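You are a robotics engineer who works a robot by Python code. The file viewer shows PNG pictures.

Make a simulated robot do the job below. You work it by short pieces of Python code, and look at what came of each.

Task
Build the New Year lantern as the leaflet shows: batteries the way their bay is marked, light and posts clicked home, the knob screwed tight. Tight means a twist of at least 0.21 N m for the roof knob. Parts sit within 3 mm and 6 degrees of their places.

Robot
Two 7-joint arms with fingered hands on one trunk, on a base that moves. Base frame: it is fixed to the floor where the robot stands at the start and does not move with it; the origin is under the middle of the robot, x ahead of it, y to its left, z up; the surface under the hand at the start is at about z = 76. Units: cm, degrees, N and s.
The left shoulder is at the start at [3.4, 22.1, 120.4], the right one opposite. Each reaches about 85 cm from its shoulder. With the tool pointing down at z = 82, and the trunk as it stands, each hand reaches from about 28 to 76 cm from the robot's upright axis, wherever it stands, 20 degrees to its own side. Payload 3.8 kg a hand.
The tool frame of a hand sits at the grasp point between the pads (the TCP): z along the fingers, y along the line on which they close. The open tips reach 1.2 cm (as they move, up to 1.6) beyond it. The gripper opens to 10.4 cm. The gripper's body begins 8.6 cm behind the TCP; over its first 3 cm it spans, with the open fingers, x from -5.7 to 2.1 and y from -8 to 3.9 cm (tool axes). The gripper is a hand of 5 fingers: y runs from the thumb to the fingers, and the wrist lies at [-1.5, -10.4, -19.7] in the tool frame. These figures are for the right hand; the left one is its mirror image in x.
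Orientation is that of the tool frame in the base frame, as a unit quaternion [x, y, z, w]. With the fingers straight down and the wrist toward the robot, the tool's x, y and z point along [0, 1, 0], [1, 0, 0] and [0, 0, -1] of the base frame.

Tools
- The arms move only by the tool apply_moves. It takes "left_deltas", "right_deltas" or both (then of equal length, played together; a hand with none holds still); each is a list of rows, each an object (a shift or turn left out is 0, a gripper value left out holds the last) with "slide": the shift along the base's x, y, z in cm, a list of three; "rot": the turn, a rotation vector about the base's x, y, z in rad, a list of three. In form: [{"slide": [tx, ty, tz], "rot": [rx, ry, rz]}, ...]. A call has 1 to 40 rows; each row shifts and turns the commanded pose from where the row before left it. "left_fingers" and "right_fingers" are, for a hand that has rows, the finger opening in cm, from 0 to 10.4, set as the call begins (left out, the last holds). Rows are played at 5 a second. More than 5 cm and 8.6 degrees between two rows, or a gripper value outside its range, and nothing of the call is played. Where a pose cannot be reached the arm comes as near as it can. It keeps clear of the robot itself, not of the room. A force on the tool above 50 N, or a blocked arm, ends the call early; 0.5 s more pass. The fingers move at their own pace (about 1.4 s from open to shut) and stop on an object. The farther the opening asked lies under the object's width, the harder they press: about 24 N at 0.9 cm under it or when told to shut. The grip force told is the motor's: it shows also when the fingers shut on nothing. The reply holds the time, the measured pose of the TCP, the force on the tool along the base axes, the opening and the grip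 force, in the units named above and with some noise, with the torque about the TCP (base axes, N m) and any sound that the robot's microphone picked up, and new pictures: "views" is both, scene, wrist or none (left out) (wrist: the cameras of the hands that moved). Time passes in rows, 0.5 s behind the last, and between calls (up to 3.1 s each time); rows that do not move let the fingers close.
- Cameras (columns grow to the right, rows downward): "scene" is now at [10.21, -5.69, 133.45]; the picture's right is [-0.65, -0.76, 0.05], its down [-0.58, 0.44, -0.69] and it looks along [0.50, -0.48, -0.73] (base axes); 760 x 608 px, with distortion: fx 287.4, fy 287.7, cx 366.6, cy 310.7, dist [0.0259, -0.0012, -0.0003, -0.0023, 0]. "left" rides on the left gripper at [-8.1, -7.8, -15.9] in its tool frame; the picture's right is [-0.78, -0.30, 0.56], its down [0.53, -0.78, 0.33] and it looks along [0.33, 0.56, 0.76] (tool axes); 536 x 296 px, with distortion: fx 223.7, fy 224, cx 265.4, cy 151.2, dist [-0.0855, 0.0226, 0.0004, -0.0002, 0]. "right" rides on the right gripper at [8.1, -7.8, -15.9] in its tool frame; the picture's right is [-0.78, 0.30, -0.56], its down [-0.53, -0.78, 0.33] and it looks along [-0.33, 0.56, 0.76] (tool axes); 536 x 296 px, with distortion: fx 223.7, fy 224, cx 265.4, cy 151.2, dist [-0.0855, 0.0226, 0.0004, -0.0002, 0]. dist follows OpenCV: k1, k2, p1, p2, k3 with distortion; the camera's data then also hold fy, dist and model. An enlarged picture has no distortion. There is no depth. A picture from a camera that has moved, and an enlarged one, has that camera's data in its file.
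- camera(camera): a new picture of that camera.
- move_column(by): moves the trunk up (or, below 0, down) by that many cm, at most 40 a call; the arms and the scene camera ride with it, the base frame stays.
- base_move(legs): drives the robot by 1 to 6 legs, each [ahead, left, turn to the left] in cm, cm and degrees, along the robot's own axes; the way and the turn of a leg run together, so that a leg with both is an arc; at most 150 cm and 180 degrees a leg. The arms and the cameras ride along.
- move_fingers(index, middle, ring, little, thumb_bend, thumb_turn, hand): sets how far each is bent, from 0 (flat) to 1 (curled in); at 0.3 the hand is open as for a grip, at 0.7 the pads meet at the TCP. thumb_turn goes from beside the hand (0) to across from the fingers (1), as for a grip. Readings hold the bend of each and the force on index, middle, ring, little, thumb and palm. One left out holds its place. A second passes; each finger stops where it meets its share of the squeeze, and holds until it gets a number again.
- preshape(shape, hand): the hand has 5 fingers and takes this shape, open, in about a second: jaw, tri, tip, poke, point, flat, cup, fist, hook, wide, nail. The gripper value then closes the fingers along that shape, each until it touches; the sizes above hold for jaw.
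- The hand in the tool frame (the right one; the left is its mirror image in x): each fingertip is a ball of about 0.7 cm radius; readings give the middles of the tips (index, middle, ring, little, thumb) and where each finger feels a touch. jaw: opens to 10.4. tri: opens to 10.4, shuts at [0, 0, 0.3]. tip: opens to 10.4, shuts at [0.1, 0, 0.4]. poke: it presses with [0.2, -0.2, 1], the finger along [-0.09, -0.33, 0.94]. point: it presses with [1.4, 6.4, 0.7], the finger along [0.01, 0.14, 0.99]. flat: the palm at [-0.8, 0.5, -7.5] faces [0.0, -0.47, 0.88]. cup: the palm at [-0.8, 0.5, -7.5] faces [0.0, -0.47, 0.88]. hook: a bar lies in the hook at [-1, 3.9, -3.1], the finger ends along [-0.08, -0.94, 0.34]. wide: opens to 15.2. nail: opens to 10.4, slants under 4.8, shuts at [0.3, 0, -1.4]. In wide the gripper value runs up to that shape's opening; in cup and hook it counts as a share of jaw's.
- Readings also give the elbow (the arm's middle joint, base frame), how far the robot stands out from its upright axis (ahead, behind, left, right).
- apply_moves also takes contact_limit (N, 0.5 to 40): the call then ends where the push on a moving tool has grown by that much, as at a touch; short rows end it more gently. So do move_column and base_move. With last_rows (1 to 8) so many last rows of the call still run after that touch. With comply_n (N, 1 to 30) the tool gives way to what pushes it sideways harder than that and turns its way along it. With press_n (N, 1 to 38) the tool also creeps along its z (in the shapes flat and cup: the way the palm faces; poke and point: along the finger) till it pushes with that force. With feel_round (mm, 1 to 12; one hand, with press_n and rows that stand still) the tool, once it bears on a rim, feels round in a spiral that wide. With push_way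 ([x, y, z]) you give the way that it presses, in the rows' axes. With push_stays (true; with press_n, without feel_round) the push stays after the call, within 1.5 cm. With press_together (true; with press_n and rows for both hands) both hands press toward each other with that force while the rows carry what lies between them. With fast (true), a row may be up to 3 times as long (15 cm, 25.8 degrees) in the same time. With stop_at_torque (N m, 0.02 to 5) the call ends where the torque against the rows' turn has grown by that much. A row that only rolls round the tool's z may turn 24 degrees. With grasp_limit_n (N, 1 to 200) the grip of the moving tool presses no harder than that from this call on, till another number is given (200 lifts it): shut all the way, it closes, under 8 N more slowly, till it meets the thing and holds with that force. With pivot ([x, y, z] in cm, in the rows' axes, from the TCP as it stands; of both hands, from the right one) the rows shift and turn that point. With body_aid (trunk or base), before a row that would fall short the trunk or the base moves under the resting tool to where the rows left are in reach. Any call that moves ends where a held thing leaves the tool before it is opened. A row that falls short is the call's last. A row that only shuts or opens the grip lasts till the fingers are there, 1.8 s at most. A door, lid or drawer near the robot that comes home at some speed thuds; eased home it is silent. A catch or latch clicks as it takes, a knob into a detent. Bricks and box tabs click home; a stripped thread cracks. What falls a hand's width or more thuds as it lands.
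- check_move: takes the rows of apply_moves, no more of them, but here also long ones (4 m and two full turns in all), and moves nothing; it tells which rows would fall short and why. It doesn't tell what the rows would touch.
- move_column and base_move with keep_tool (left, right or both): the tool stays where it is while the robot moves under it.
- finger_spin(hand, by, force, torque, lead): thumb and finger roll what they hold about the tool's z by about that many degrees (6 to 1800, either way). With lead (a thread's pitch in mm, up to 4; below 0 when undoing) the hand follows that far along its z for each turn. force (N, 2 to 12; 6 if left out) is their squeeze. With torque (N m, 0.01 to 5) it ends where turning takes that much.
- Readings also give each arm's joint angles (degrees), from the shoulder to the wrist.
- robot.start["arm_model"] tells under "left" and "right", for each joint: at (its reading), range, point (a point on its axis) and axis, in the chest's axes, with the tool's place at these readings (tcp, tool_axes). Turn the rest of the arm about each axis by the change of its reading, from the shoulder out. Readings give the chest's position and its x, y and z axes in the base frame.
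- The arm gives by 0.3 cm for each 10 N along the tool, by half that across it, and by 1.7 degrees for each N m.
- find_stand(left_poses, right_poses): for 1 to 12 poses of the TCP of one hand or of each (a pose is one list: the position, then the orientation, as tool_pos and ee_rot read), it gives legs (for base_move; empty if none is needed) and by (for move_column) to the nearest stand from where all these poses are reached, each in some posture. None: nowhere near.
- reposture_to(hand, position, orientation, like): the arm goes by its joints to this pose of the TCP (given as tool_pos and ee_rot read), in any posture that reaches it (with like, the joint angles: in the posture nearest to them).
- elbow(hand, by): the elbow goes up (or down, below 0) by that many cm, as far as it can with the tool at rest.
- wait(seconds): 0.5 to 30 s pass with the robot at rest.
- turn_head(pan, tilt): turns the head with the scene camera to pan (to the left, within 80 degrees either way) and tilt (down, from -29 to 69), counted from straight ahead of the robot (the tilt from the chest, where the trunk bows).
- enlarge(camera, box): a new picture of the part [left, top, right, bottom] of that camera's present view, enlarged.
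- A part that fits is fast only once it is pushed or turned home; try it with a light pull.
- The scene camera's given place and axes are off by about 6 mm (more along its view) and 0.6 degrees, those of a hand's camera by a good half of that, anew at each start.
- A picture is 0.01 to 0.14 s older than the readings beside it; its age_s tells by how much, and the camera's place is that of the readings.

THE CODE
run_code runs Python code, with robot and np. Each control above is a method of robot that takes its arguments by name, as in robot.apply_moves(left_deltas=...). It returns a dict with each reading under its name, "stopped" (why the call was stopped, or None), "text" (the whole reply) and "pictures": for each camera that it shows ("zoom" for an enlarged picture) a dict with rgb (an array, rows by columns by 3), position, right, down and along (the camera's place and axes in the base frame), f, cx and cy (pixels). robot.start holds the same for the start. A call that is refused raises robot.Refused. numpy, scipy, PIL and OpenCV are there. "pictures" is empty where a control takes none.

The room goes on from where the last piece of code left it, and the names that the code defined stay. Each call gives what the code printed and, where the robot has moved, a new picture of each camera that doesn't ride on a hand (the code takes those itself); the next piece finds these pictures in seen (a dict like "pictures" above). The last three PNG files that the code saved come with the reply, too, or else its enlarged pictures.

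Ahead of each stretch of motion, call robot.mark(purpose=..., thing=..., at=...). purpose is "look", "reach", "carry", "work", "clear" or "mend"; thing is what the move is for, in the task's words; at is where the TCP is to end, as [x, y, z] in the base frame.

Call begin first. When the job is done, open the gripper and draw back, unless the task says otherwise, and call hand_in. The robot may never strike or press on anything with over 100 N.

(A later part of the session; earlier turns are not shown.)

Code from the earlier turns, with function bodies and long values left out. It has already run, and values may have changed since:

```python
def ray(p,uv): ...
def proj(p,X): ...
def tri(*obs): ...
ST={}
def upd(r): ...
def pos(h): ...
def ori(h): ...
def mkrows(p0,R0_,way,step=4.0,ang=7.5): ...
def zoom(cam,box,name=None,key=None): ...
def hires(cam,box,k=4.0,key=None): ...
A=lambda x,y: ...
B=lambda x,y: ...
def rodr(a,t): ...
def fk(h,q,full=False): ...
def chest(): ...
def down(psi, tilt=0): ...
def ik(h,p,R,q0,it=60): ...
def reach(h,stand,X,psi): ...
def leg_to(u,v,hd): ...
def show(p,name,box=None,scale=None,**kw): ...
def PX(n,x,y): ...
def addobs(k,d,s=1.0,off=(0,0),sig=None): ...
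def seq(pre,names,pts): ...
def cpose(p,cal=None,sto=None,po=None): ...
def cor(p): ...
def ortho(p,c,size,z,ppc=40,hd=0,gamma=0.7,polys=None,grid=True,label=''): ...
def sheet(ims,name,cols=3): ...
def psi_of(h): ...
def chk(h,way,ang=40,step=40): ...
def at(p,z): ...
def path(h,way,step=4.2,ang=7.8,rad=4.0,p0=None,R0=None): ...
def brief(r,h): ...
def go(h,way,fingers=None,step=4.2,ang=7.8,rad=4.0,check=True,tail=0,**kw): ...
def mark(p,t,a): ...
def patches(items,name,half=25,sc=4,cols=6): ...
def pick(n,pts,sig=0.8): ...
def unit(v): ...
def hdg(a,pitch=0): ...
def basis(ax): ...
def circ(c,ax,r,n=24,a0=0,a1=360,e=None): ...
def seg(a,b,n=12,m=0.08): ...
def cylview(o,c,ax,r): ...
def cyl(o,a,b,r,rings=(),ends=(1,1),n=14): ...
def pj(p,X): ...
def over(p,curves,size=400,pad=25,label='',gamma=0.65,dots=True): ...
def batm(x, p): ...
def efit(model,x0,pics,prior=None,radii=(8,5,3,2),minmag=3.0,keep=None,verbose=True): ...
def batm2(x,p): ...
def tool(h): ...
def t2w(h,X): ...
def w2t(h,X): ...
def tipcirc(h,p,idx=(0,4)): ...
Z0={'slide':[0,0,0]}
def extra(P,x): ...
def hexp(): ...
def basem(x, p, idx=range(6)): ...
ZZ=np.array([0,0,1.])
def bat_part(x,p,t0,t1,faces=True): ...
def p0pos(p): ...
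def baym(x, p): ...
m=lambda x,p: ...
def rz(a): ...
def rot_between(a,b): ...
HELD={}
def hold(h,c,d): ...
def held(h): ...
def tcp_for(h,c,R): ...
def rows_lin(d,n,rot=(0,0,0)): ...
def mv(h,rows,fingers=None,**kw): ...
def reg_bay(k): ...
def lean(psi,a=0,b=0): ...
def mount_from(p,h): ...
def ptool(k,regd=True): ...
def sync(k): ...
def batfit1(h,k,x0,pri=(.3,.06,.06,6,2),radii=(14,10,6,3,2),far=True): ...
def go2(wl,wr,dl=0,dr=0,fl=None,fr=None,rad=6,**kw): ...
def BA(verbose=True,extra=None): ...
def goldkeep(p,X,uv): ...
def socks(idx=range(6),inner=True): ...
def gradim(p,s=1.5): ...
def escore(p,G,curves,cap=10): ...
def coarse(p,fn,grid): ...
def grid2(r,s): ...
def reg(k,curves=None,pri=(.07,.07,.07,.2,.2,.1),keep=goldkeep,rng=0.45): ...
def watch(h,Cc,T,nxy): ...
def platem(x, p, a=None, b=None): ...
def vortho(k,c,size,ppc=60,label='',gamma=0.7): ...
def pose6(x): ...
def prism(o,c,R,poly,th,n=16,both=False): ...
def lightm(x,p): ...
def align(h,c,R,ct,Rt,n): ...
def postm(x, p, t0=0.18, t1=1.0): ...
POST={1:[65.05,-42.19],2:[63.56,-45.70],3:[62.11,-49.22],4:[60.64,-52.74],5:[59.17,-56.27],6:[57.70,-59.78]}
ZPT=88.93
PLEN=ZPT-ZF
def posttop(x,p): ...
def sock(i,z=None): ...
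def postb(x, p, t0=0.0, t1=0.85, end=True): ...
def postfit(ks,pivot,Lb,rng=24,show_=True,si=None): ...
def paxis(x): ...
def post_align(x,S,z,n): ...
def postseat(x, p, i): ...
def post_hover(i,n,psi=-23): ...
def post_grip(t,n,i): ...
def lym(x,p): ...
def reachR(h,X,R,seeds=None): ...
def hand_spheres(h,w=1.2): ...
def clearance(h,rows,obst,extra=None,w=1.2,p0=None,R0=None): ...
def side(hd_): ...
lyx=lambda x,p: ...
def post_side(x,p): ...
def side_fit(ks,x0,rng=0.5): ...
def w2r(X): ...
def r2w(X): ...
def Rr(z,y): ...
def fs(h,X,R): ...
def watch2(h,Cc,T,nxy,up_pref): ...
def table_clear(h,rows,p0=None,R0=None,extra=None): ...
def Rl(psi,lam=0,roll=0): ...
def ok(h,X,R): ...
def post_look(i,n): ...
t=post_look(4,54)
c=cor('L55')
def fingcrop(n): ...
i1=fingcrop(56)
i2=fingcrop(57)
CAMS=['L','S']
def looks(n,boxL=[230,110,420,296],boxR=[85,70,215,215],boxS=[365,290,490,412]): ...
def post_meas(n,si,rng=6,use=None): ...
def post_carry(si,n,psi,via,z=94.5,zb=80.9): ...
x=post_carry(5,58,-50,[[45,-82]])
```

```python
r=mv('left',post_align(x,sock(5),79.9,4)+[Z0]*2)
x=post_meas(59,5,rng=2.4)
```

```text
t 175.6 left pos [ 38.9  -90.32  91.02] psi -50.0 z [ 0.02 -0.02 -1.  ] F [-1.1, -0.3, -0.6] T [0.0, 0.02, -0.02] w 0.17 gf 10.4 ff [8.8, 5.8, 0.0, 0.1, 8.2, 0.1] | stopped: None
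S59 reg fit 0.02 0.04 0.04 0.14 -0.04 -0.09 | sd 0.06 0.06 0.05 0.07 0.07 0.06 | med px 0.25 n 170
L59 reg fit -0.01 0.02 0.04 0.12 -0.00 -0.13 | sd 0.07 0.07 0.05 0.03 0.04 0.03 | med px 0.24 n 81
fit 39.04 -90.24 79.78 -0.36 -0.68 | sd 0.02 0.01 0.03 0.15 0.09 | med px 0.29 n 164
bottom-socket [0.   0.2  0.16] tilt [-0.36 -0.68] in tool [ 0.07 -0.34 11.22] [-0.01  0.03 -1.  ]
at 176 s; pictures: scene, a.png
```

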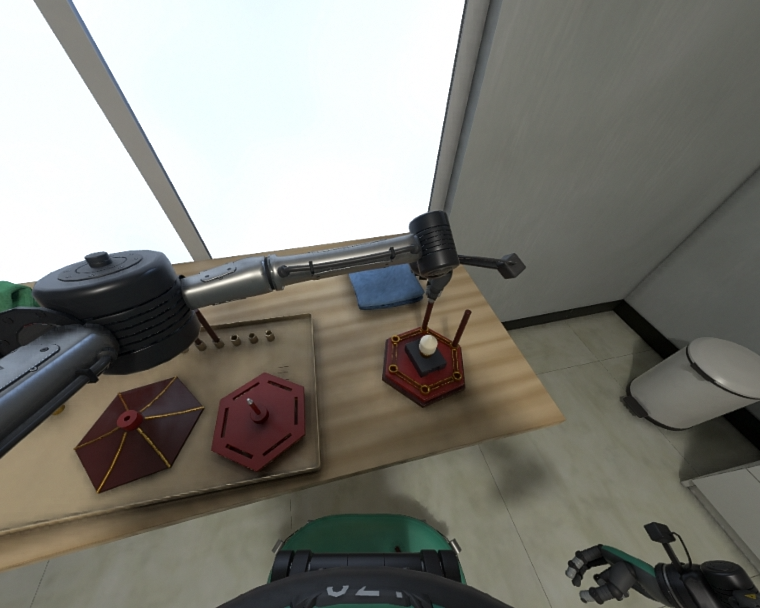

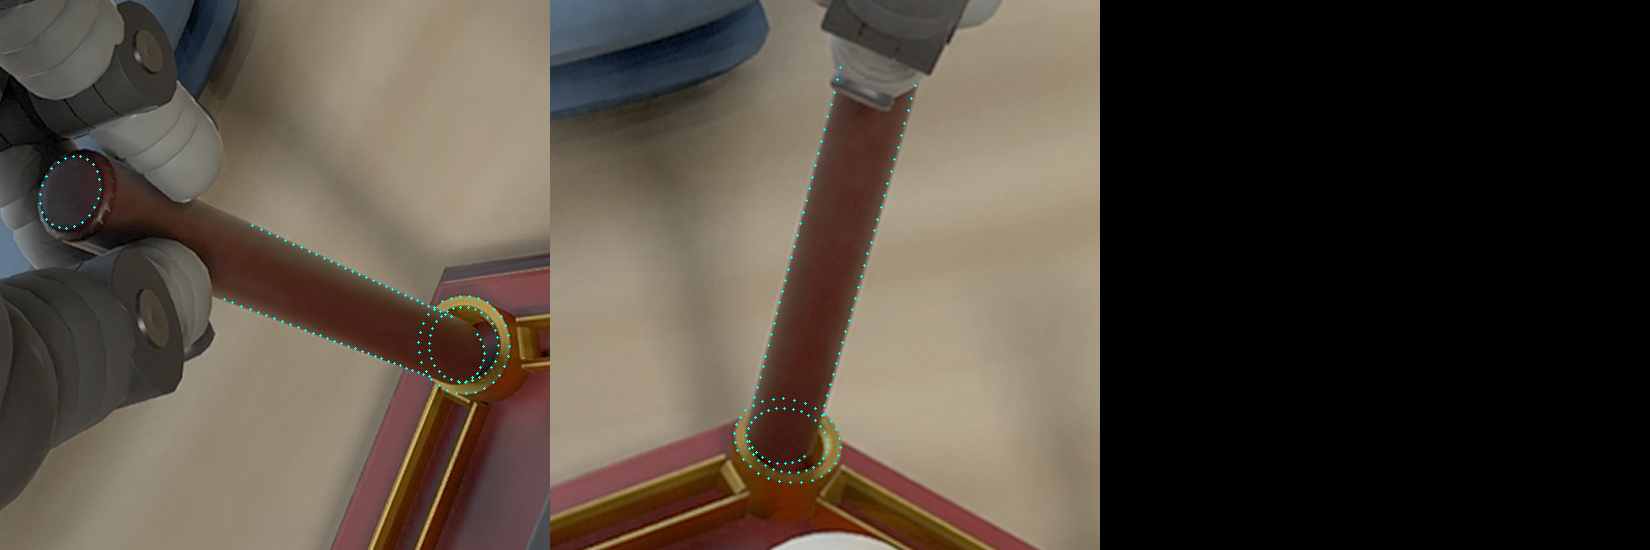

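```python
def center(x,si,n,tol=0.11,tries=3):
    for j in range(tries):
        e=(sock(si)-x[:3])[:2]
        if np.linalg.norm(e)<tol: return x,True
        mv('left',rows_lin([e[0]*0.85,e[1]*0.85,0],2)+[Z0]);x=post_meas('%s_%d'%(n,j),si,rng=1.8)
    return x,np.linalg.norm((sock(si)-x[:3])[:2])<tol
x,good=center(x,5,60)
def enter(x,si):
    h=x[2]-79.62
    r=mv('left',rows_lin(-(h+0.35)*ZZ,int(np.ceil((h+0.35)/0.08)))+rows_lin(-0.65*ZZ,4),contact_limit=2.5);print(ST['left_touch']);return r
if good:
    r=enter(x,5);x=post_meas(61,5,rng=1.8)
```

```text
t 176.4 left pos [ 38.85 -90.58  91.08] psi -50.0 z [ 0.02 -0.02 -1.  ] F [-0.9, -0.1, 0.1] T [0.0, 0.05, 0.04] w 0.17 gf 10.2 ff [8.7, 5.8, 0.0, 0.0, 8.2, 0.0] | stopped: None
S60_0 reg fit 0.02 0.03 0.04 0.14 -0.03 -0.09 | sd 0.06 0.06 0.05 0.07 0.07 0.06 | med px 0.23 n 168
L60_0 reg fit 0.00 0.00 -0.01 0.14 -0.01 -0.04 | sd 0.07 0.07 0.05 0.03 0.04 0.03 | med px 0.22 n 82
fit 39.07 -90.49 79.82 -0.46 -0.64 | sd 0.02 0.01 0.03 0.15 0.09 | med px 0.25 n 164
bottom-socket [ 0.03 -0.05  0.2 ] tilt [-0.46 -0.64] in tool [ 0.06 -0.35 11.2 ] [-0.01  0.03 -1.  ]
t 179.3 left pos [ 38.86 -90.52  89.92] psi -50.0 z [ 0.02 -0.02 -1.  ] F [0.0, -0.3, 0.0] T [0.02, -0.01, -0.02] w 0.07 gf 6.8 ff [6.3, 3.8, 0.0, 0.0, 5.5, 0.0] | stopped: None
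[[-0.59, 0.33, 0.43], [0.43, 0.28, 0.48], None, None, [0.0, -0.58, 0.31]]
S61 reg fit 0.02 0.03 0.04 0.14 -0.03 -0.09 | sd 0.06 0.06 0.05 0.07 0.07 0.06 | med px 0.24 n 167
L61 reg fit -0.00 0.01 0.02 0.05 -0.14 -0.08 | sd 0.07 0.07 0.05 0.03 0.03 0.03 | med px 0.17 n 82
fit 39.05 -90.48 78.69 -0.93 -0.42 | sd 0.02 0.01 0.04 0.18 0.11 | med px 0.47 n 156
bottom-socket [ 0.01 -0.04 -0.93] tilt [-0.93 -0.42] in tool [ 0.09 -0.29 11.15] [-0.02  0.02 -1.  ]
at 179 s; pictures: scene, a.png
```

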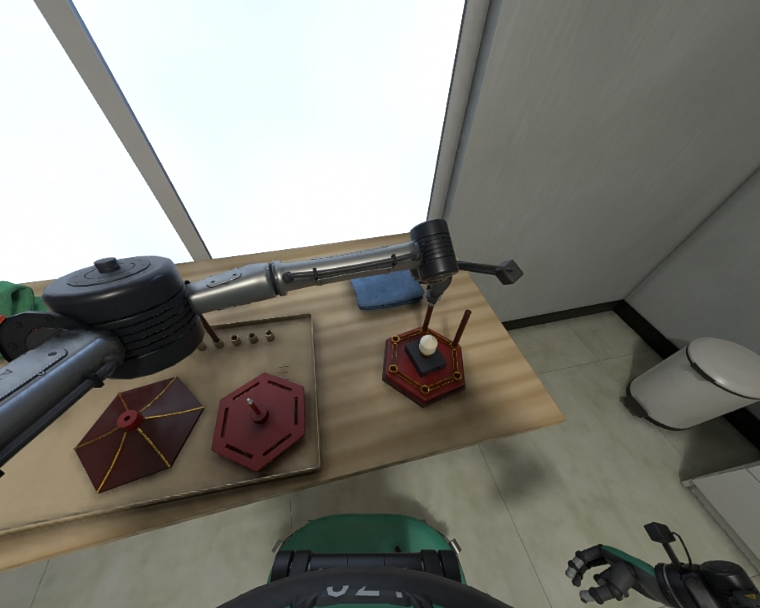

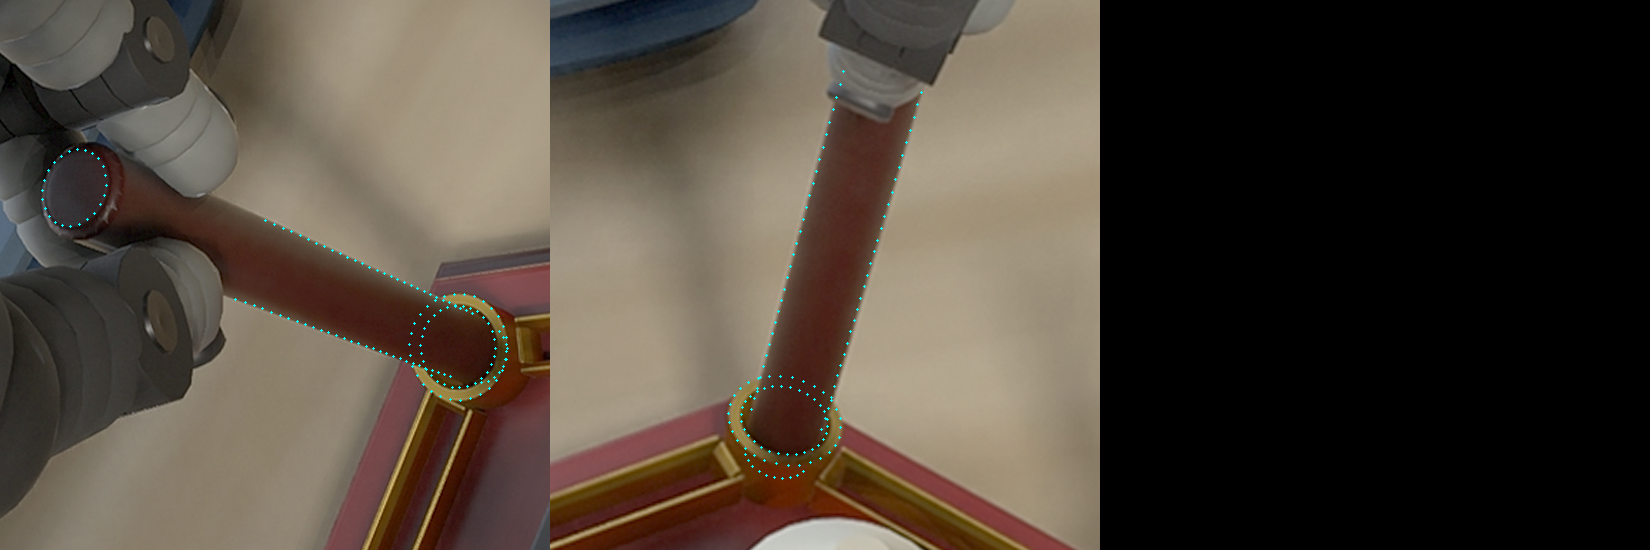

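```python
mark('work','post',pos('left')-[0,0,0.4])
r=mv('left',rows_lin(-0.8*ZZ,7)+[Z0],contact_limit=10);print(ST['left_touch'],ST['left_fingertips'][:2],ST['left_fingertips'][4])
fingcrop(62).save('a.png')
```

```text
t 181.0 left pos [ 38.97 -90.41  89.76] psi -49.9 z [ 0.02 -0.02 -1.  ] F [1.1, 2.2, 8.1] T [0.0, 0.0, -0.01] w 0.21 gf 10.5 ff [10.0, 8.8, 0.0, 0.1, 9.7, 0.0] | stopped: None
   > heard: snap
[[-0.46, 0.41, 0.41], [0.49, 0.22, 0.61], None, None, [0.03, -0.5, 0.34]] [[-0.93, 0.63, 0.4], [0.86, 0.47, 0.31]] [0.07, -1.13, 0.24]
at 181 s; pictures: scene, a.png
```

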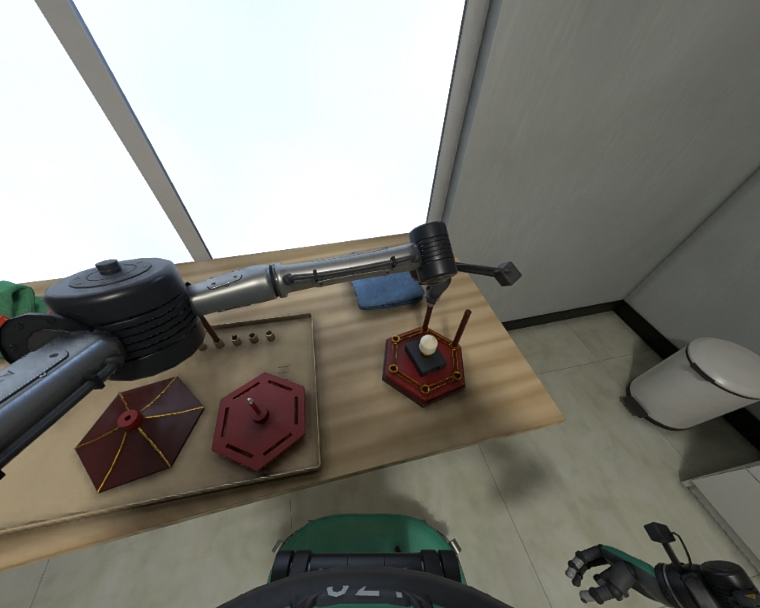

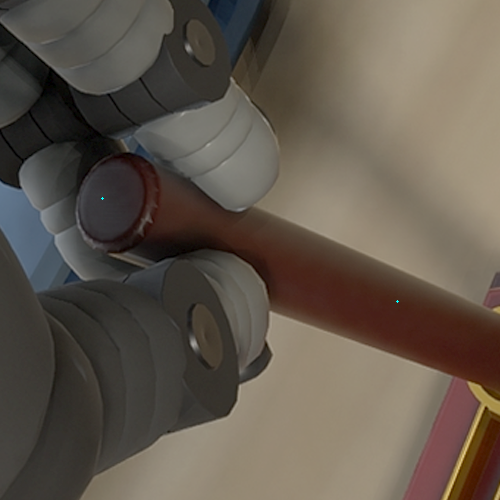

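```python
def post_release():
    mark('clear','post',pos('left')+[0,0,5])
    r=mv('left',[{'slide':[0,0,0.45]},{'slide':[0,0,0.3]},{'slide':[0,0,1.5]}],fingers=2.6)
def post_fetch(i,n,psi=-23):
    G=at(POST[i],87.75);mark('reach','post',G)
    r=go('left',[(at(pos('left'),96),None),(at(G,95.5),down(psi)),(at(G,90.8),None)],rad=4)
    t=post_look(i,n);assert np.abs(t[:2]).max()<0.7
    r=mv('left',rows_lin(ori('left').apply([t[0],t[1]-0.1,t[2]+1.15]),3))
    r=mv('left',[Z0]*5,fingers=0.2,grasp_limit_n=10);print(ST['left_touch'],ST['left_fingertips'][:2],ST['left_fingertips'][4])
    fingcrop('%sg'%n).save('a.png');HELD['left']=(np.array([0,0,11.35]),np.array([0,0,-1.]))
post_release();post_fetch(3,63)
```

```text
t 182.1 left pos [ 38.8  -90.47  91.44] psi -50.0 z [ 0.02 -0.02 -1.  ] F [1.3, -0.5, -0.4] T [-0.01, 0.04, -0.01] w 2.07 gf 0.0 ff [0.0, 0.0, 0.1, 0.1, 0.0, 0.0] | stopped: None
t 185.6 left pos [ 62.   -49.27  90.74] psi -23.2 z [ 0. -0. -1.] F [-0.2, 1.0, -0.1] T [0.0, -0.02, 0.0] w 2.48 gf 0.1 ff [0.0, 0.1, 0.1, 0.0, 0.1, 0.0] | stopped: None
fit 62.06 -48.98 88.93 | sd 0.02 0.01 0.02 | med px 0.45 n 72
post top in tool [ 0.1  -0.09  1.71] [[-0.75, 2.04, 0.46], [0.9, 1.98, 0.39], [2.54, -0.76, -5.43], [3.6, -0.84, -6.22], [-0.06, -2.05, 0.37]]
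t 186.6 left pos [ 62.02 -49.05  87.93] psi -23.2 z [ 0. -0. -1.] F [-0.1, 0.6, 0.6] T [0.02, 0.01, 0.04] w 2.48 gf 0.1 ff [0.1, 0.0, 0.1, 0.0, 0.1, 0.0] | stopped: None
t 188.7 left pos [ 62.02 -49.06  87.88] psi -23.2 z [ 0. -0. -1.] F [0.2, 0.1, -0.3] T [-0.03, 0.0, 0.03] w 0.22 gf 6.6 ff [4.3, 3.9, 0.1, 0.0, 6.2, 0.0] | stopped: None
[[-0.49, 0.43, 0.53], [0.42, 0.3, 0.37], None, None, [-0.03, -0.61, 0.31]] [[-0.89, 0.74, 0.39], [0.86, 0.68, 0.35]] [-0.05, -1.22, 0.28]
at 189 s; pictures: scene, a.png
```

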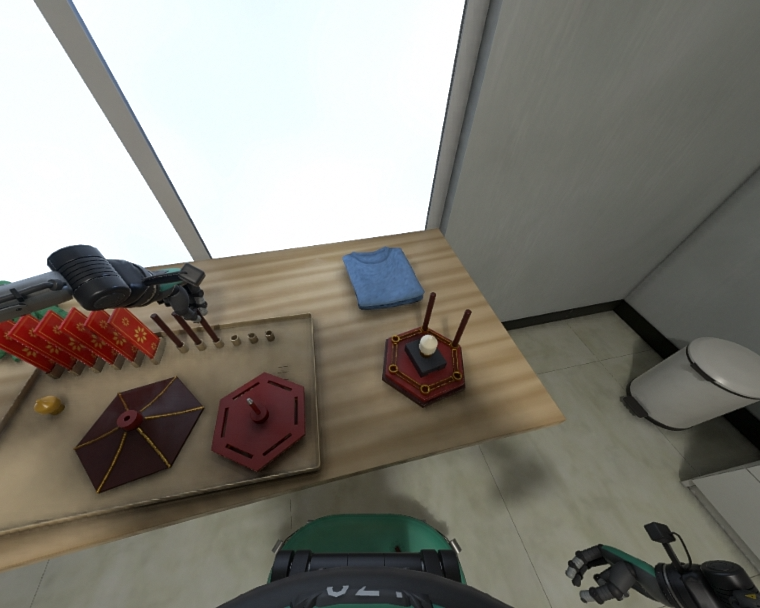

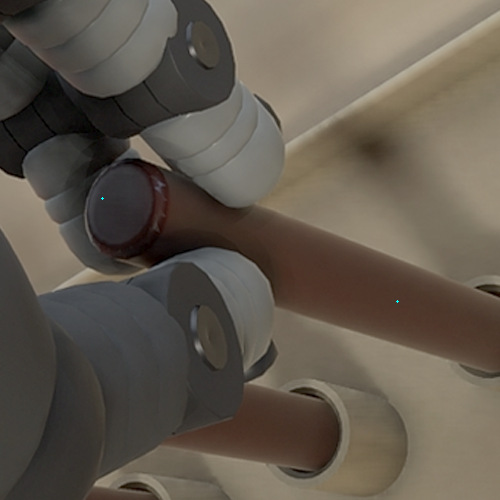

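```python
def post_place(si,n,psi,via):
    x=post_carry(si,n,psi,via)
    if x is None or np.linalg.norm((x[:3]-sock(si))[:2])>2.5: return None
    mv('left',post_align(x,sock(si),79.92,4)+[Z0]*2)
    x=post_meas('%sb'%n,si,rng=2.4);x,good=center(x,si,n);print('centred',good);return x
x=post_place(0,64,-50,[[47,-72]])
```

```text
t 192.8 left pos [ 40.15 -83.3   92.03] psi -49.7 z [-0.    0.01 -1.  ] F [0.5, 1.0, -0.8] T [0.01, -0.01, -0.01] w 0.22 gf 7.0 ff [4.5, 3.9, 0.0, 0.0, 6.0, 0.0] | stopped: None
[[-0.51, 0.54, 0.42], [0.49, 0.39, 0.38], None, None, [-0.03, -0.49, 0.28]] [[-0.89, 0.74, 0.39], [0.91, 0.59, 0.35]] [-0.08, -1.1, 0.32]
S64 reg fit 0.02 0.03 0.04 0.14 -0.03 -0.08 | sd 0.06 0.06 0.05 0.07 0.07 0.07 | med px 0.24 n 162
L64 reg fit 0.00 0.01 0.02 0.09 -0.02 -0.17 | sd 0.07 0.07 0.04 0.04 0.04 0.03 | med px 0.24 n 106
fit 40.04 -82.74 80.75 1.35 -2.43 | sd 0.02 0.01 0.03 0.14 0.09 | med px 0.28 n 163
bottom-socket [-0.22  0.3   1.13] tilt [ 1.35 -2.43] in tool [ 0.03 -0.49 11.31] [-0.01  0.04 -1.  ]
t 194.1 left pos [ 40.26 -82.99  91.48] psi -49.8 z [ 0.03 -0.04 -1.  ] F [-1.0, 0.5, -0.4] T [-0.03, 0.03, 0.05] w 0.33 gf 6.9 ff [5.7, 4.3, 0.0, 0.1, 6.4, 0.1] | stopped: None
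S64b reg fit 0.02 0.03 0.04 0.13 -0.02 -0.08 | sd 0.06 0.06 0.05 0.07 0.07 0.07 | med px 0.24 n 163
L64b reg fit -0.01 0.00 0.05 0.06 -0.09 -0.04 | sd 0.07 0.07 0.04 0.03 0.04 0.03 | med px 0.21 n 100
fit 40.32 -83.10 80.02 -0.41 0.50 | sd 0.02 0.01 0.04 0.15 0.09 | med px 0.27 n 163
bottom-socket [ 0.06 -0.06  0.4 ] tilt [-0.41  0.5 ] in tool [-0.01 -0.42 11.26] [-0.    0.03 -1.  ]
centred True
at 194 s; pictures: scene, a.png
```

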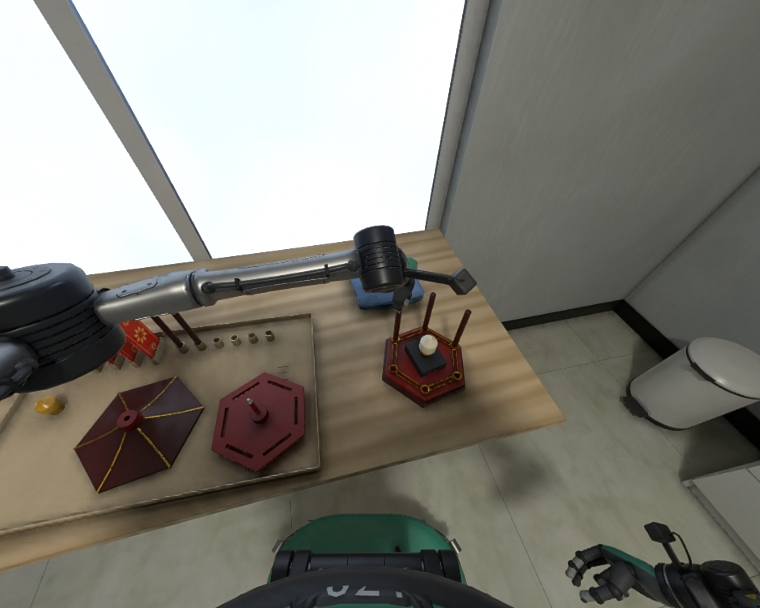

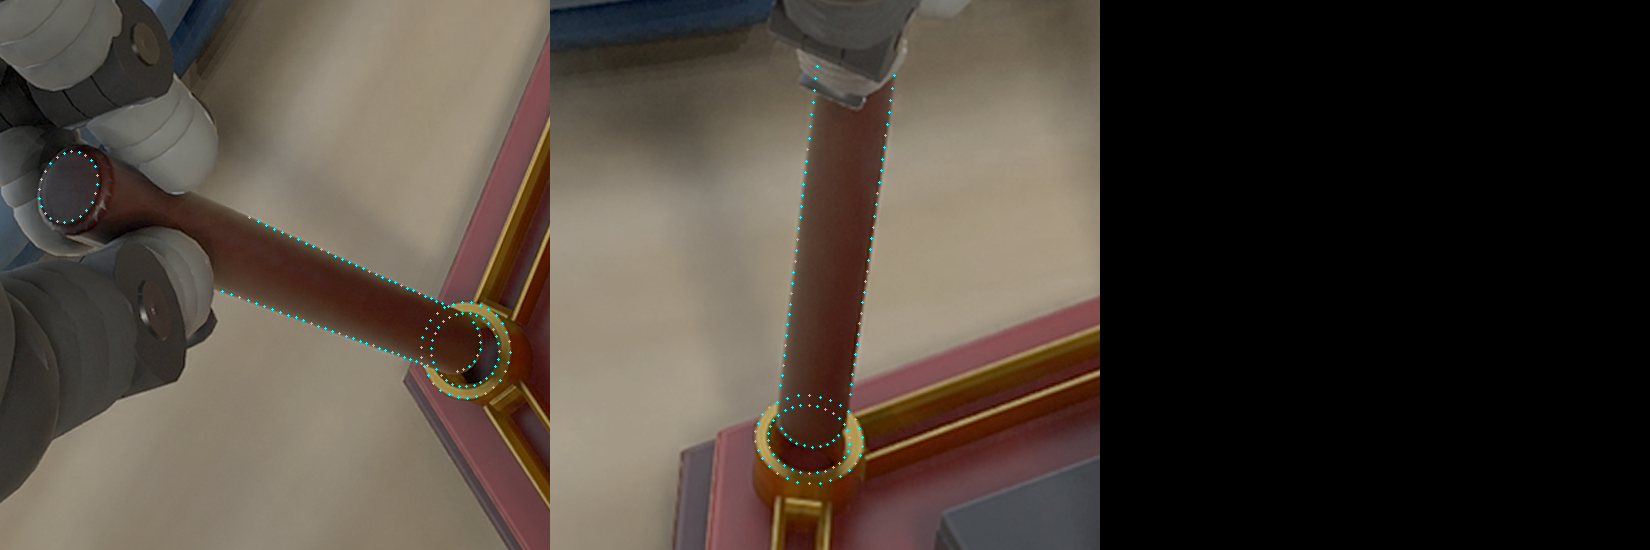

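```python
def post_home(x,si,n):
    r=enter(x,si);x=post_meas(n,si,rng=1.8)
    if x[2]>79.05: print('NOT IN');return False
    mark('work','post',pos('left')-[0,0,0.4])
    d=x[2]-78.44+0.55
    r=mv('left',rows_lin(-d*ZZ,int(np.ceil(d/0.12)))+[Z0],contact_limit=10);print(ST['left_touch'])
    return 'snap' in r['text']
okk=post_home(x,0,65);print(okk)
if okk: post_release();post_fetch(2,66)
```

```text
t 197.2 left pos [ 40.2  -82.89  90.02] psi -49.8 z [ 0.03 -0.04 -1.  ] F [-0.5, -0.4, 0.0] T [0.0, 0.0, 0.01] w 0.33 gf 6.6 ff [5.6, 4.2, 0.0, 0.0, 6.3, 0.1] | stopped: None
[[-0.53, 0.41, 0.41], [0.41, 0.41, 0.35], None, None, [-0.02, -0.47, 0.27]]
S65 reg fit 0.02 0.03 0.04 0.14 -0.03 -0.08 | sd 0.06 0.06 0.05 0.07 0.07 0.07 | med px 0.23 n 162
L65 reg fit -0.00 0.00 0.04 0.11 -0.11 -0.09 | sd 0.07 0.07 0.05 0.03 0.03 0.03 | med px 0.21 n 94
fit 40.37 -83.09 78.78 -0.98 0.51 | sd 0.02 0.01 0.04 0.19 0.10 | med px 0.44 n 163
bottom-socket [ 0.11 -0.05 -0.84] tilt [-0.98  0.51] in tool [ 0.03 -0.38 11.12] [-0.01  0.03 -1.  ]
t 199.2 left pos [ 39.95 -82.98  89.72] psi -49.8 z [ 0.03 -0.04 -1.  ] F [-0.4, 1.1, 9.2] T [0.02, -0.01, 0.05] w 0.4 gf 9.8 ff [5.9, 6.4, 0.0, 0.0, 9.9, 0.1] | stopped: None
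   > heard: snap
[[-0.44, 0.37, 0.28], [0.5, 0.36, 0.32], None, None, [0.03, -0.58, 0.3]]
True
t 200.3 left pos [ 39.92 -83.09  91.37] psi -49.8 z [ 0.03 -0.04 -1.  ] F [-0.8, -0.5, 0.3] T [0.01, -0.02, 0.0] w 2.17 gf 0.0 ff [0.0, 0.0, 0.1, 0.1, 0.1, 0.0] | stopped: None
t 204.4 left pos [ 63.63 -45.69  90.85] psi -23.3 z [-0. -0. -1.] F [0.4, 0.8, 0.0] T [0.03, 0.03, 0.0] w 2.65 gf 0.0 ff [0.1, 0.1, 0.0, 0.0, 0.1, 0.0] | stopped: None
fit 63.59 -45.61 88.93 | sd 0.02 0.01 0.02 | med px 0.49 n 72
post top in tool [-0.05 -0.18  1.94] [[-0.92, 1.98, 0.38], [0.92, 1.99, 0.4], [2.5, -0.72, -5.6], [3.65, -0.7, -6.24], [-0.01, -2.07, 0.29]]
t 205.4 left pos [ 63.42 -45.53  87.93] psi -23.3 z [-0.01 -0.   -1.  ] F [-0.3, -0.1, -0.3] T [-0.03, 0.01, -0.01] w 2.65 gf 0.1 ff [0.1, 0.0, 0.1, 0.2, 0.0, 0.0] | stopped: None
t 207.5 left pos [ 63.41 -45.53  87.96] psi -23.3 z [-0.   -0.01 -1.  ] F [-0.5, 0.5, 1.2] T [-0.03, -0.06, -0.01] w 0.27 gf 7.5 ff [5.3, 2.3, 0.0, 0.0, 6.0, 0.0] | stopped: None
[[-0.52, 0.44, 0.49], [0.48, 0.44, 0.31], None, None, [0.12, -0.59, 0.35]] [[-0.86, 0.72, 0.55], [0.86, 0.6, 0.28]] [0.2, -1.13, 0.27]
at 208 s; pictures: scene, a.png
```

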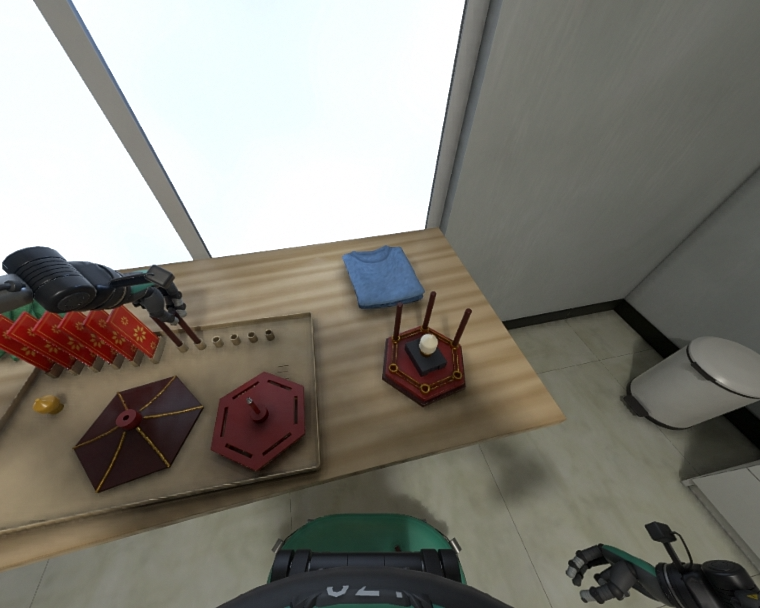

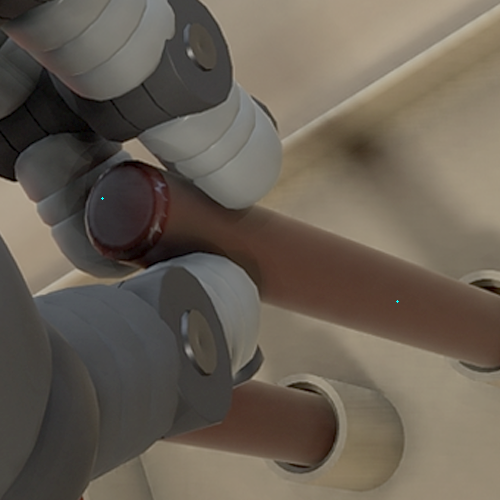

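```python
x=post_place(1,67,-50,[[47,-65]])
```

```text
t 211.8 left pos [ 34.35 -78.37  92.28] psi -49.6 z [ 0. -0. -1.] F [-0.2, 0.2, -0.5] T [-0.03, 0.02, -0.01] w 0.17 gf 7.6 ff [5.5, 2.6, 0.0, 0.0, 5.9, 0.1] | stopped: None
[[-0.49, 0.34, 0.39], [0.54, 0.3, 0.47], None, None, [0.1, -0.51, 0.25]] [[-0.86, 0.72, 0.55], [0.87, 0.71, 0.29]] [0.2, -1.13, 0.27]
S67 reg fit 0.02 0.02 0.04 0.14 -0.03 -0.08 | sd 0.06 0.06 0.05 0.07 0.07 0.07 | med px 0.24 n 139
L67 reg fit -0.01 0.02 0.10 0.06 -0.05 -0.06 | sd 0.07 0.07 0.04 0.03 0.04 0.03 | med px 0.25 n 146
fit 34.86 -77.85 80.80 -1.64 -3.02 | sd 0.02 0.01 0.04 0.14 0.09 | med px 0.49 n 163
bottom-socket [0.4  0.43 1.18] tilt [-1.64 -3.02] in tool [ 0.65 -0.29 11.36] [-0.06  0.02 -1.  ]
t 213.1 left pos [ 34.4  -78.2   91.29] psi -49.6 z [-0.03 -0.05 -1.  ] F [-0.6, -0.5, -0.4] T [0.0, -0.03, -0.03] w 0.12 gf 7.0 ff [5.9, 3.2, 0.0, 0.1, 5.5, 0.0] | stopped: None
S67b reg fit 0.02 0.03 0.04 0.14 -0.03 -0.08 | sd 0.06 0.06 0.05 0.07 0.07 0.07 | med px 0.24 n 132
L67b reg fit 0.02 0.01 0.05 0.08 -0.03 -0.14 | sd 0.07 0.06 0.04 0.03 0.03 0.03 | med px 0.23 n 150
fit 34.52 -78.19 79.79 0.18 -0.30 | sd 0.02 0.01 0.04 0.14 0.10 | med px 0.52 n 163
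bottom-socket [0.06 0.09 0.17] tilt [ 0.18 -0.3 ] in tool [ 0.63 -0.27 11.45] [-0.05  0.03 -1.  ]
centred True
at 213 s; pictures: scene, a.png
```

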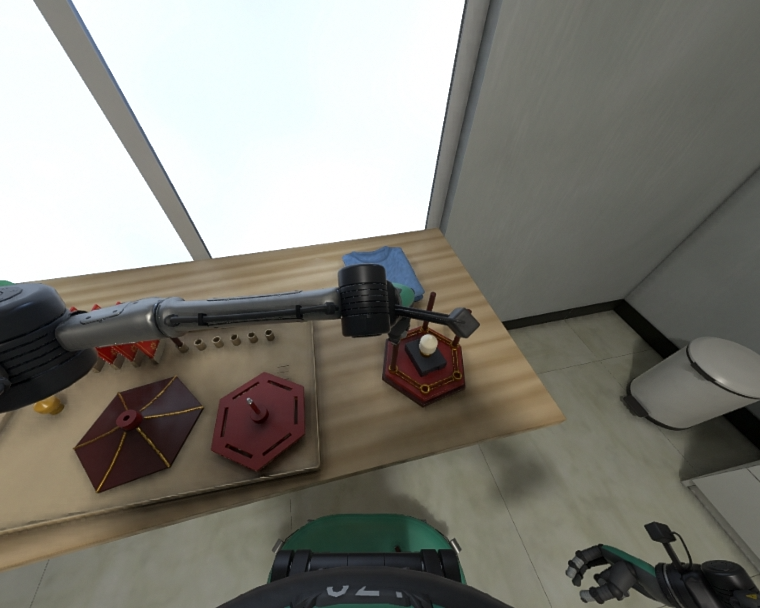

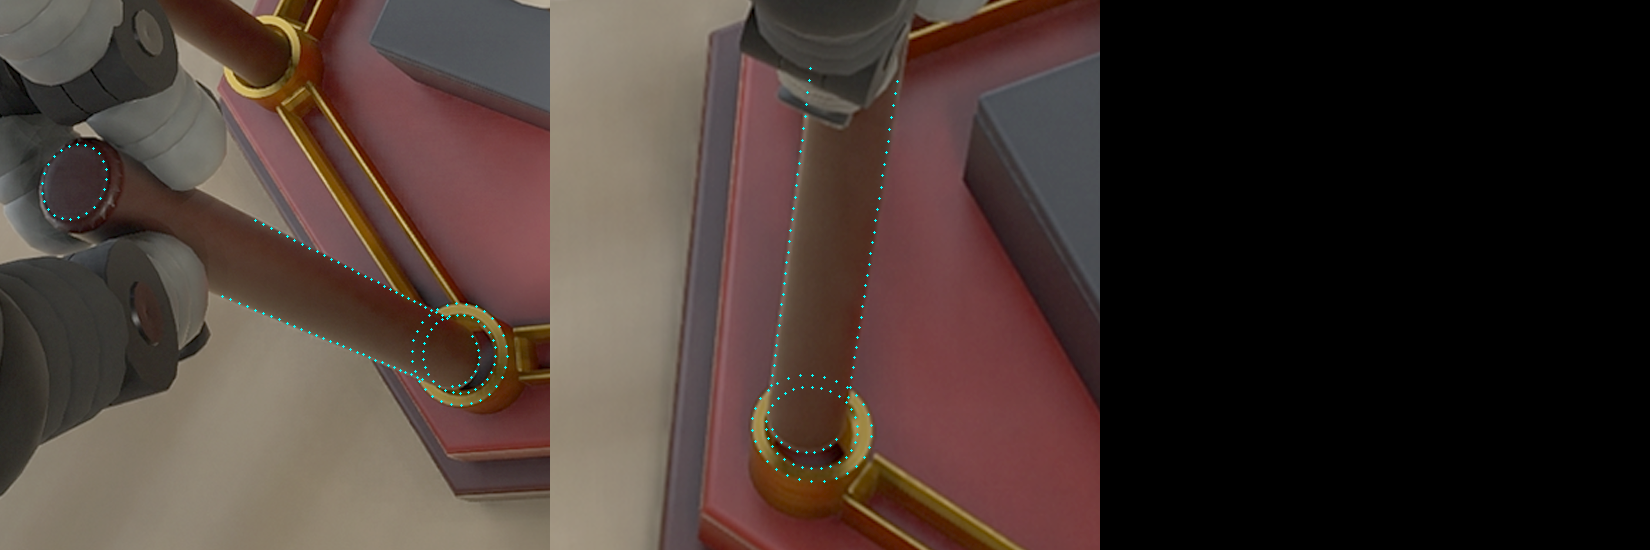

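```python
import inspect
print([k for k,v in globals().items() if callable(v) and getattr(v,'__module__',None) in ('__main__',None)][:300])
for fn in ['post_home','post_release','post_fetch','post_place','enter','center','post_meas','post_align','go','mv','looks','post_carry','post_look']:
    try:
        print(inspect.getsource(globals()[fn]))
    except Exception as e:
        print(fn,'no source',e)
print(x)
print(pos('left'),pos('right'))
```

```text
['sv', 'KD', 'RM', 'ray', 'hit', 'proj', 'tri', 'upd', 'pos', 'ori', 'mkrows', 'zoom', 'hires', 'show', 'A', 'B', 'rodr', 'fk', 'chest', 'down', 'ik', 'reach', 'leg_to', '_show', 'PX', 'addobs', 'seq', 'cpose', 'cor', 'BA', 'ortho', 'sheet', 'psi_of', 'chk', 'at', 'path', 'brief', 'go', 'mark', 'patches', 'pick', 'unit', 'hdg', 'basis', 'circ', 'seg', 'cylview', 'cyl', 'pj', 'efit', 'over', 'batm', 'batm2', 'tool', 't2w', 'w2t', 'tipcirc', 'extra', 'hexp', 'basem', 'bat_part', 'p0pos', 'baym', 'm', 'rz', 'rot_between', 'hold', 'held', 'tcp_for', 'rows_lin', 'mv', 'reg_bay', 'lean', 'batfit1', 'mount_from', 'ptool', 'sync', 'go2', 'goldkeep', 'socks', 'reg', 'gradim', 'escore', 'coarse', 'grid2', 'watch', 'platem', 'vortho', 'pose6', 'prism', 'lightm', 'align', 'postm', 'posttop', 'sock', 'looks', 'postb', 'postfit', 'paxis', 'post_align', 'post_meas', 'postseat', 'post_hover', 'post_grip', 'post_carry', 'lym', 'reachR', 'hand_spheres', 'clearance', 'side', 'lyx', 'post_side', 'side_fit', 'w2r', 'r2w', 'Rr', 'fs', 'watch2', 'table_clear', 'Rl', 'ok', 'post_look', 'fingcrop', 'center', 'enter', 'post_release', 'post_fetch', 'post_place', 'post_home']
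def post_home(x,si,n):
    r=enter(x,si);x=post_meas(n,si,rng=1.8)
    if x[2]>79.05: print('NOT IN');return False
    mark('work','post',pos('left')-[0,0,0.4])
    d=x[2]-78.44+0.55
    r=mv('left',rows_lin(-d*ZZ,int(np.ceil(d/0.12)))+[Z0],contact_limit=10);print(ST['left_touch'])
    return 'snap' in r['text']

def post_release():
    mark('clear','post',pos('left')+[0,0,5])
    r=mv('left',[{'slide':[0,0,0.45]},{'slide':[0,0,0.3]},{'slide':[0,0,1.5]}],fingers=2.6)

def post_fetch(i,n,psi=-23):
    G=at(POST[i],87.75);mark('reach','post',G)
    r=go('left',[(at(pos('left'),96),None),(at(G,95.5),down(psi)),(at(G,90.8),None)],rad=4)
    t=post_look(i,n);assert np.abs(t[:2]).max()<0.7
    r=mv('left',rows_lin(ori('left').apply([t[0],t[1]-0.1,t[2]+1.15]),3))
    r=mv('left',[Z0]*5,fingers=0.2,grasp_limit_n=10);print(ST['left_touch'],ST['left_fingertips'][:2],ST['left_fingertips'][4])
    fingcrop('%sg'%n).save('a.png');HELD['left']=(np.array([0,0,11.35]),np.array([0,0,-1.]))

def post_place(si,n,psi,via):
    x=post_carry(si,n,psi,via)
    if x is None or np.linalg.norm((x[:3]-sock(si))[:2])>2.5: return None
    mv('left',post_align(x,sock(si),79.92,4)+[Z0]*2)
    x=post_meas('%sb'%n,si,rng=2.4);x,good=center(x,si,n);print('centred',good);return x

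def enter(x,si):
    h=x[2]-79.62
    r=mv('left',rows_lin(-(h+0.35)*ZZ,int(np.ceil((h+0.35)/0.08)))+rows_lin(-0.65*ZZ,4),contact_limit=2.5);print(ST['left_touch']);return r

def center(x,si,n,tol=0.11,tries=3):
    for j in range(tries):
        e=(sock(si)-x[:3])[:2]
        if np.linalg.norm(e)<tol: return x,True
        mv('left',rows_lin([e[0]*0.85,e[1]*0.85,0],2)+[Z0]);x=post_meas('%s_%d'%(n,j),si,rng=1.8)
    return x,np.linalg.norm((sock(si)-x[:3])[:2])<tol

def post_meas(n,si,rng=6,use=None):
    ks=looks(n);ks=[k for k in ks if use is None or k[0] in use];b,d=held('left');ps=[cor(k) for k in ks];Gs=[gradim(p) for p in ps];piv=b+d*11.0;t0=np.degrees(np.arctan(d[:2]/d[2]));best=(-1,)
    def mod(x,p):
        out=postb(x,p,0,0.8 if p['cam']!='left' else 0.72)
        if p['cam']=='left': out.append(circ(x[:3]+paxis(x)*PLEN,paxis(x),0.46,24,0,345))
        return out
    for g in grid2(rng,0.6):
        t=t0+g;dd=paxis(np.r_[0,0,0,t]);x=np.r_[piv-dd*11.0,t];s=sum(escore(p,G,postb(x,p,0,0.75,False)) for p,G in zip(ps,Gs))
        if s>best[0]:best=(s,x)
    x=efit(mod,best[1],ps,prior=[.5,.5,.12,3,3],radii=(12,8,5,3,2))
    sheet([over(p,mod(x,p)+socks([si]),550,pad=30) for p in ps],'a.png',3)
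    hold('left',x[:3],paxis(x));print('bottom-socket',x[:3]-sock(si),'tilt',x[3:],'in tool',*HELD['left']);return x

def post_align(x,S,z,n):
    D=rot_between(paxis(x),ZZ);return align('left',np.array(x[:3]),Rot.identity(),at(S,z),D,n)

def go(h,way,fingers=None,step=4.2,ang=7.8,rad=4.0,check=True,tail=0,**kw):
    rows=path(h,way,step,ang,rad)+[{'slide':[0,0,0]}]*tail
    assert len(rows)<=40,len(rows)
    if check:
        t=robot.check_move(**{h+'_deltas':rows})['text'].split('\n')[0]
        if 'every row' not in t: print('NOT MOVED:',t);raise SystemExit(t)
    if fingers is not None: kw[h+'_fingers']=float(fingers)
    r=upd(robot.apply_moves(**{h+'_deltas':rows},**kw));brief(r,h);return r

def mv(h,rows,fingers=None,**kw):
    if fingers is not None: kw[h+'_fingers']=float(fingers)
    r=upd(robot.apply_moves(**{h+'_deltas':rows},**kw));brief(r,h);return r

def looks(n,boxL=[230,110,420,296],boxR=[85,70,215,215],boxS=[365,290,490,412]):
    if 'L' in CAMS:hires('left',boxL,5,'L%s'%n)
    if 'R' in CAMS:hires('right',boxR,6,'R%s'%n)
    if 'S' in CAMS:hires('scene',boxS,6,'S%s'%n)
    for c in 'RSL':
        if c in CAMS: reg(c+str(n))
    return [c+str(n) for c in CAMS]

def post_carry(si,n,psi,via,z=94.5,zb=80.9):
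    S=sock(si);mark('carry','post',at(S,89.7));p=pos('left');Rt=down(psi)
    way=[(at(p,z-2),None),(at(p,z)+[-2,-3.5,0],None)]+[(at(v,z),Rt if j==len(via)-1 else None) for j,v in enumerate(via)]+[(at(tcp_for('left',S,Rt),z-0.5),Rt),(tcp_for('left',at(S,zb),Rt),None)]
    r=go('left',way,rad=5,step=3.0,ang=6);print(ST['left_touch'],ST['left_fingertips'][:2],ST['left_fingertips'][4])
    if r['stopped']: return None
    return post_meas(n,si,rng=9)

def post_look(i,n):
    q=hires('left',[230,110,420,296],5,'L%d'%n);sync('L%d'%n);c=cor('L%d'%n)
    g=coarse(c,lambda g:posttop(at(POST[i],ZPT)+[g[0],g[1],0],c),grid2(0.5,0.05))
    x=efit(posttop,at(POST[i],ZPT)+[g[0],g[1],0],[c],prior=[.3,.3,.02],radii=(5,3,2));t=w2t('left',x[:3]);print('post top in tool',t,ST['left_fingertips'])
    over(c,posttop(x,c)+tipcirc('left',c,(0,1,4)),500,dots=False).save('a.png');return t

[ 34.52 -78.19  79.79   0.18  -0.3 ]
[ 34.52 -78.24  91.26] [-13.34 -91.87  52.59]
at 213 s; pictures: none, as the robot has not moved
```

```python
okk=post_home(x,1,68); print(okk)
```

```text
t 215.0 left pos [ 34.34 -78.28  91.01] psi -49.6 z [-0.03 -0.05 -1.  ] F [-0.5, -0.6, 0.5] T [0.01, -0.03, 0.0] w 0.35 gf 8.9 ff [7.0, 4.3, 0.1, 0.0, 7.0, 0.0] | stopped: stopped in row 7 (left hand): the force on the tool changed by as much as was asked; the commanded pose now lies on the row's line, as far along as the tool got
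   > stopped in row 7 (left hand): the force on the tool changed by as much as was asked; the commanded pose now lies on the row's line, as far along as the tool got
[[-0.48, 0.31, 0.4], [0.58, 0.38, 0.47], None, None, [0.09, -0.52, 0.27]]
S68 reg fit 0.02 0.03 0.04 0.13 -0.03 -0.08 | sd 0.06 0.06 0.05 0.07 0.07 0.07 | med px 0.24 n 130
L68 reg fit 0.00 0.00 0.04 0.20 -0.09 -0.02 | sd 0.07 0.06 0.04 0.03 0.03 0.03 | med px 0.02 n 145
fit 34.24 -78.19 79.54 1.48 -0.30 | sd 0.02 0.01 0.04 0.14 0.09 | med px 0.47 n 163
bottom-socket [-0.23  0.09 -0.08] tilt [ 1.48 -0.3 ] in tool [ 0.4  -0.46 11.39] [-0.03  0.04 -1.  ]
NOT IN
False
at 215 s; pictures: scene, a.png
```

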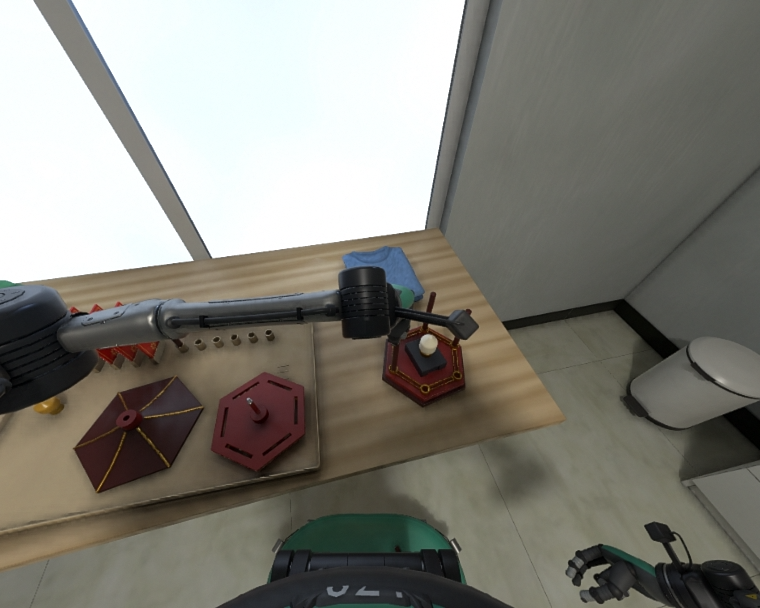

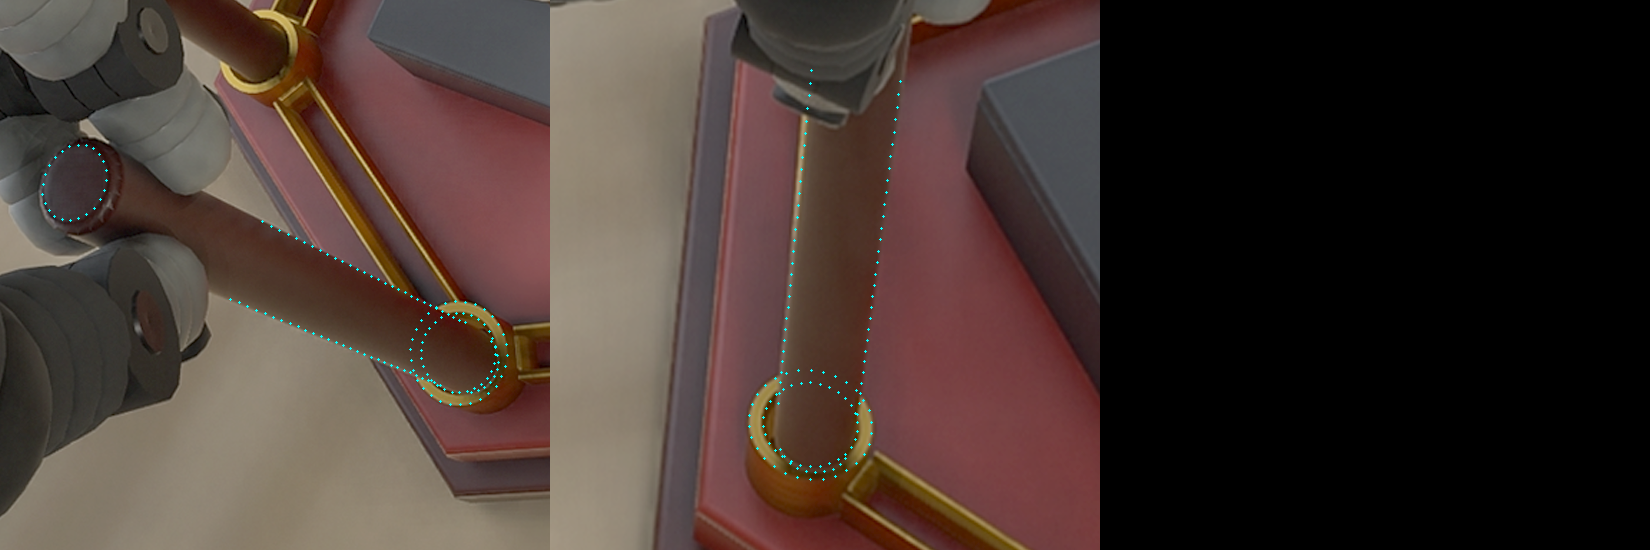

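```python
mv('left',rows_lin([0.08,-0.03,0.12],1)+rows_lin([0.12,-0.05,0],2)+[Z0])
x=post_meas('68c',1,rng=1.8)
```

```text
t 215.9 left pos [ 34.56 -78.27  91.28] psi -49.6 z [-0.03 -0.05 -1.  ] F [0.1, -0.7, -0.6] T [-0.02, 0.04, 0.01] w 0.37 gf 6.9 ff [6.0, 3.0, 0.1, 0.0, 5.6, 0.0] | stopped: None
S68c reg fit 0.02 0.02 0.03 0.14 -0.03 -0.08 | sd 0.06 0.06 0.05 0.07 0.07 0.07 | med px 0.24 n 131
L68c reg fit 0.01 0.01 0.06 0.10 -0.14 -0.03 | sd 0.07 0.06 0.04 0.03 0.03 0.03 | med px 0.25 n 146
fit 34.30 -78.37 79.77 1.89 0.61 | sd 0.02 0.01 0.04 0.15 0.09 | med px 0.46 n 163
bottom-socket [-0.16 -0.09  0.15] tilt [1.89 0.61] in tool [ 0.22 -0.41 11.34] [-0.02  0.03 -1.  ]
at 216 s; pictures: scene, a.png
```

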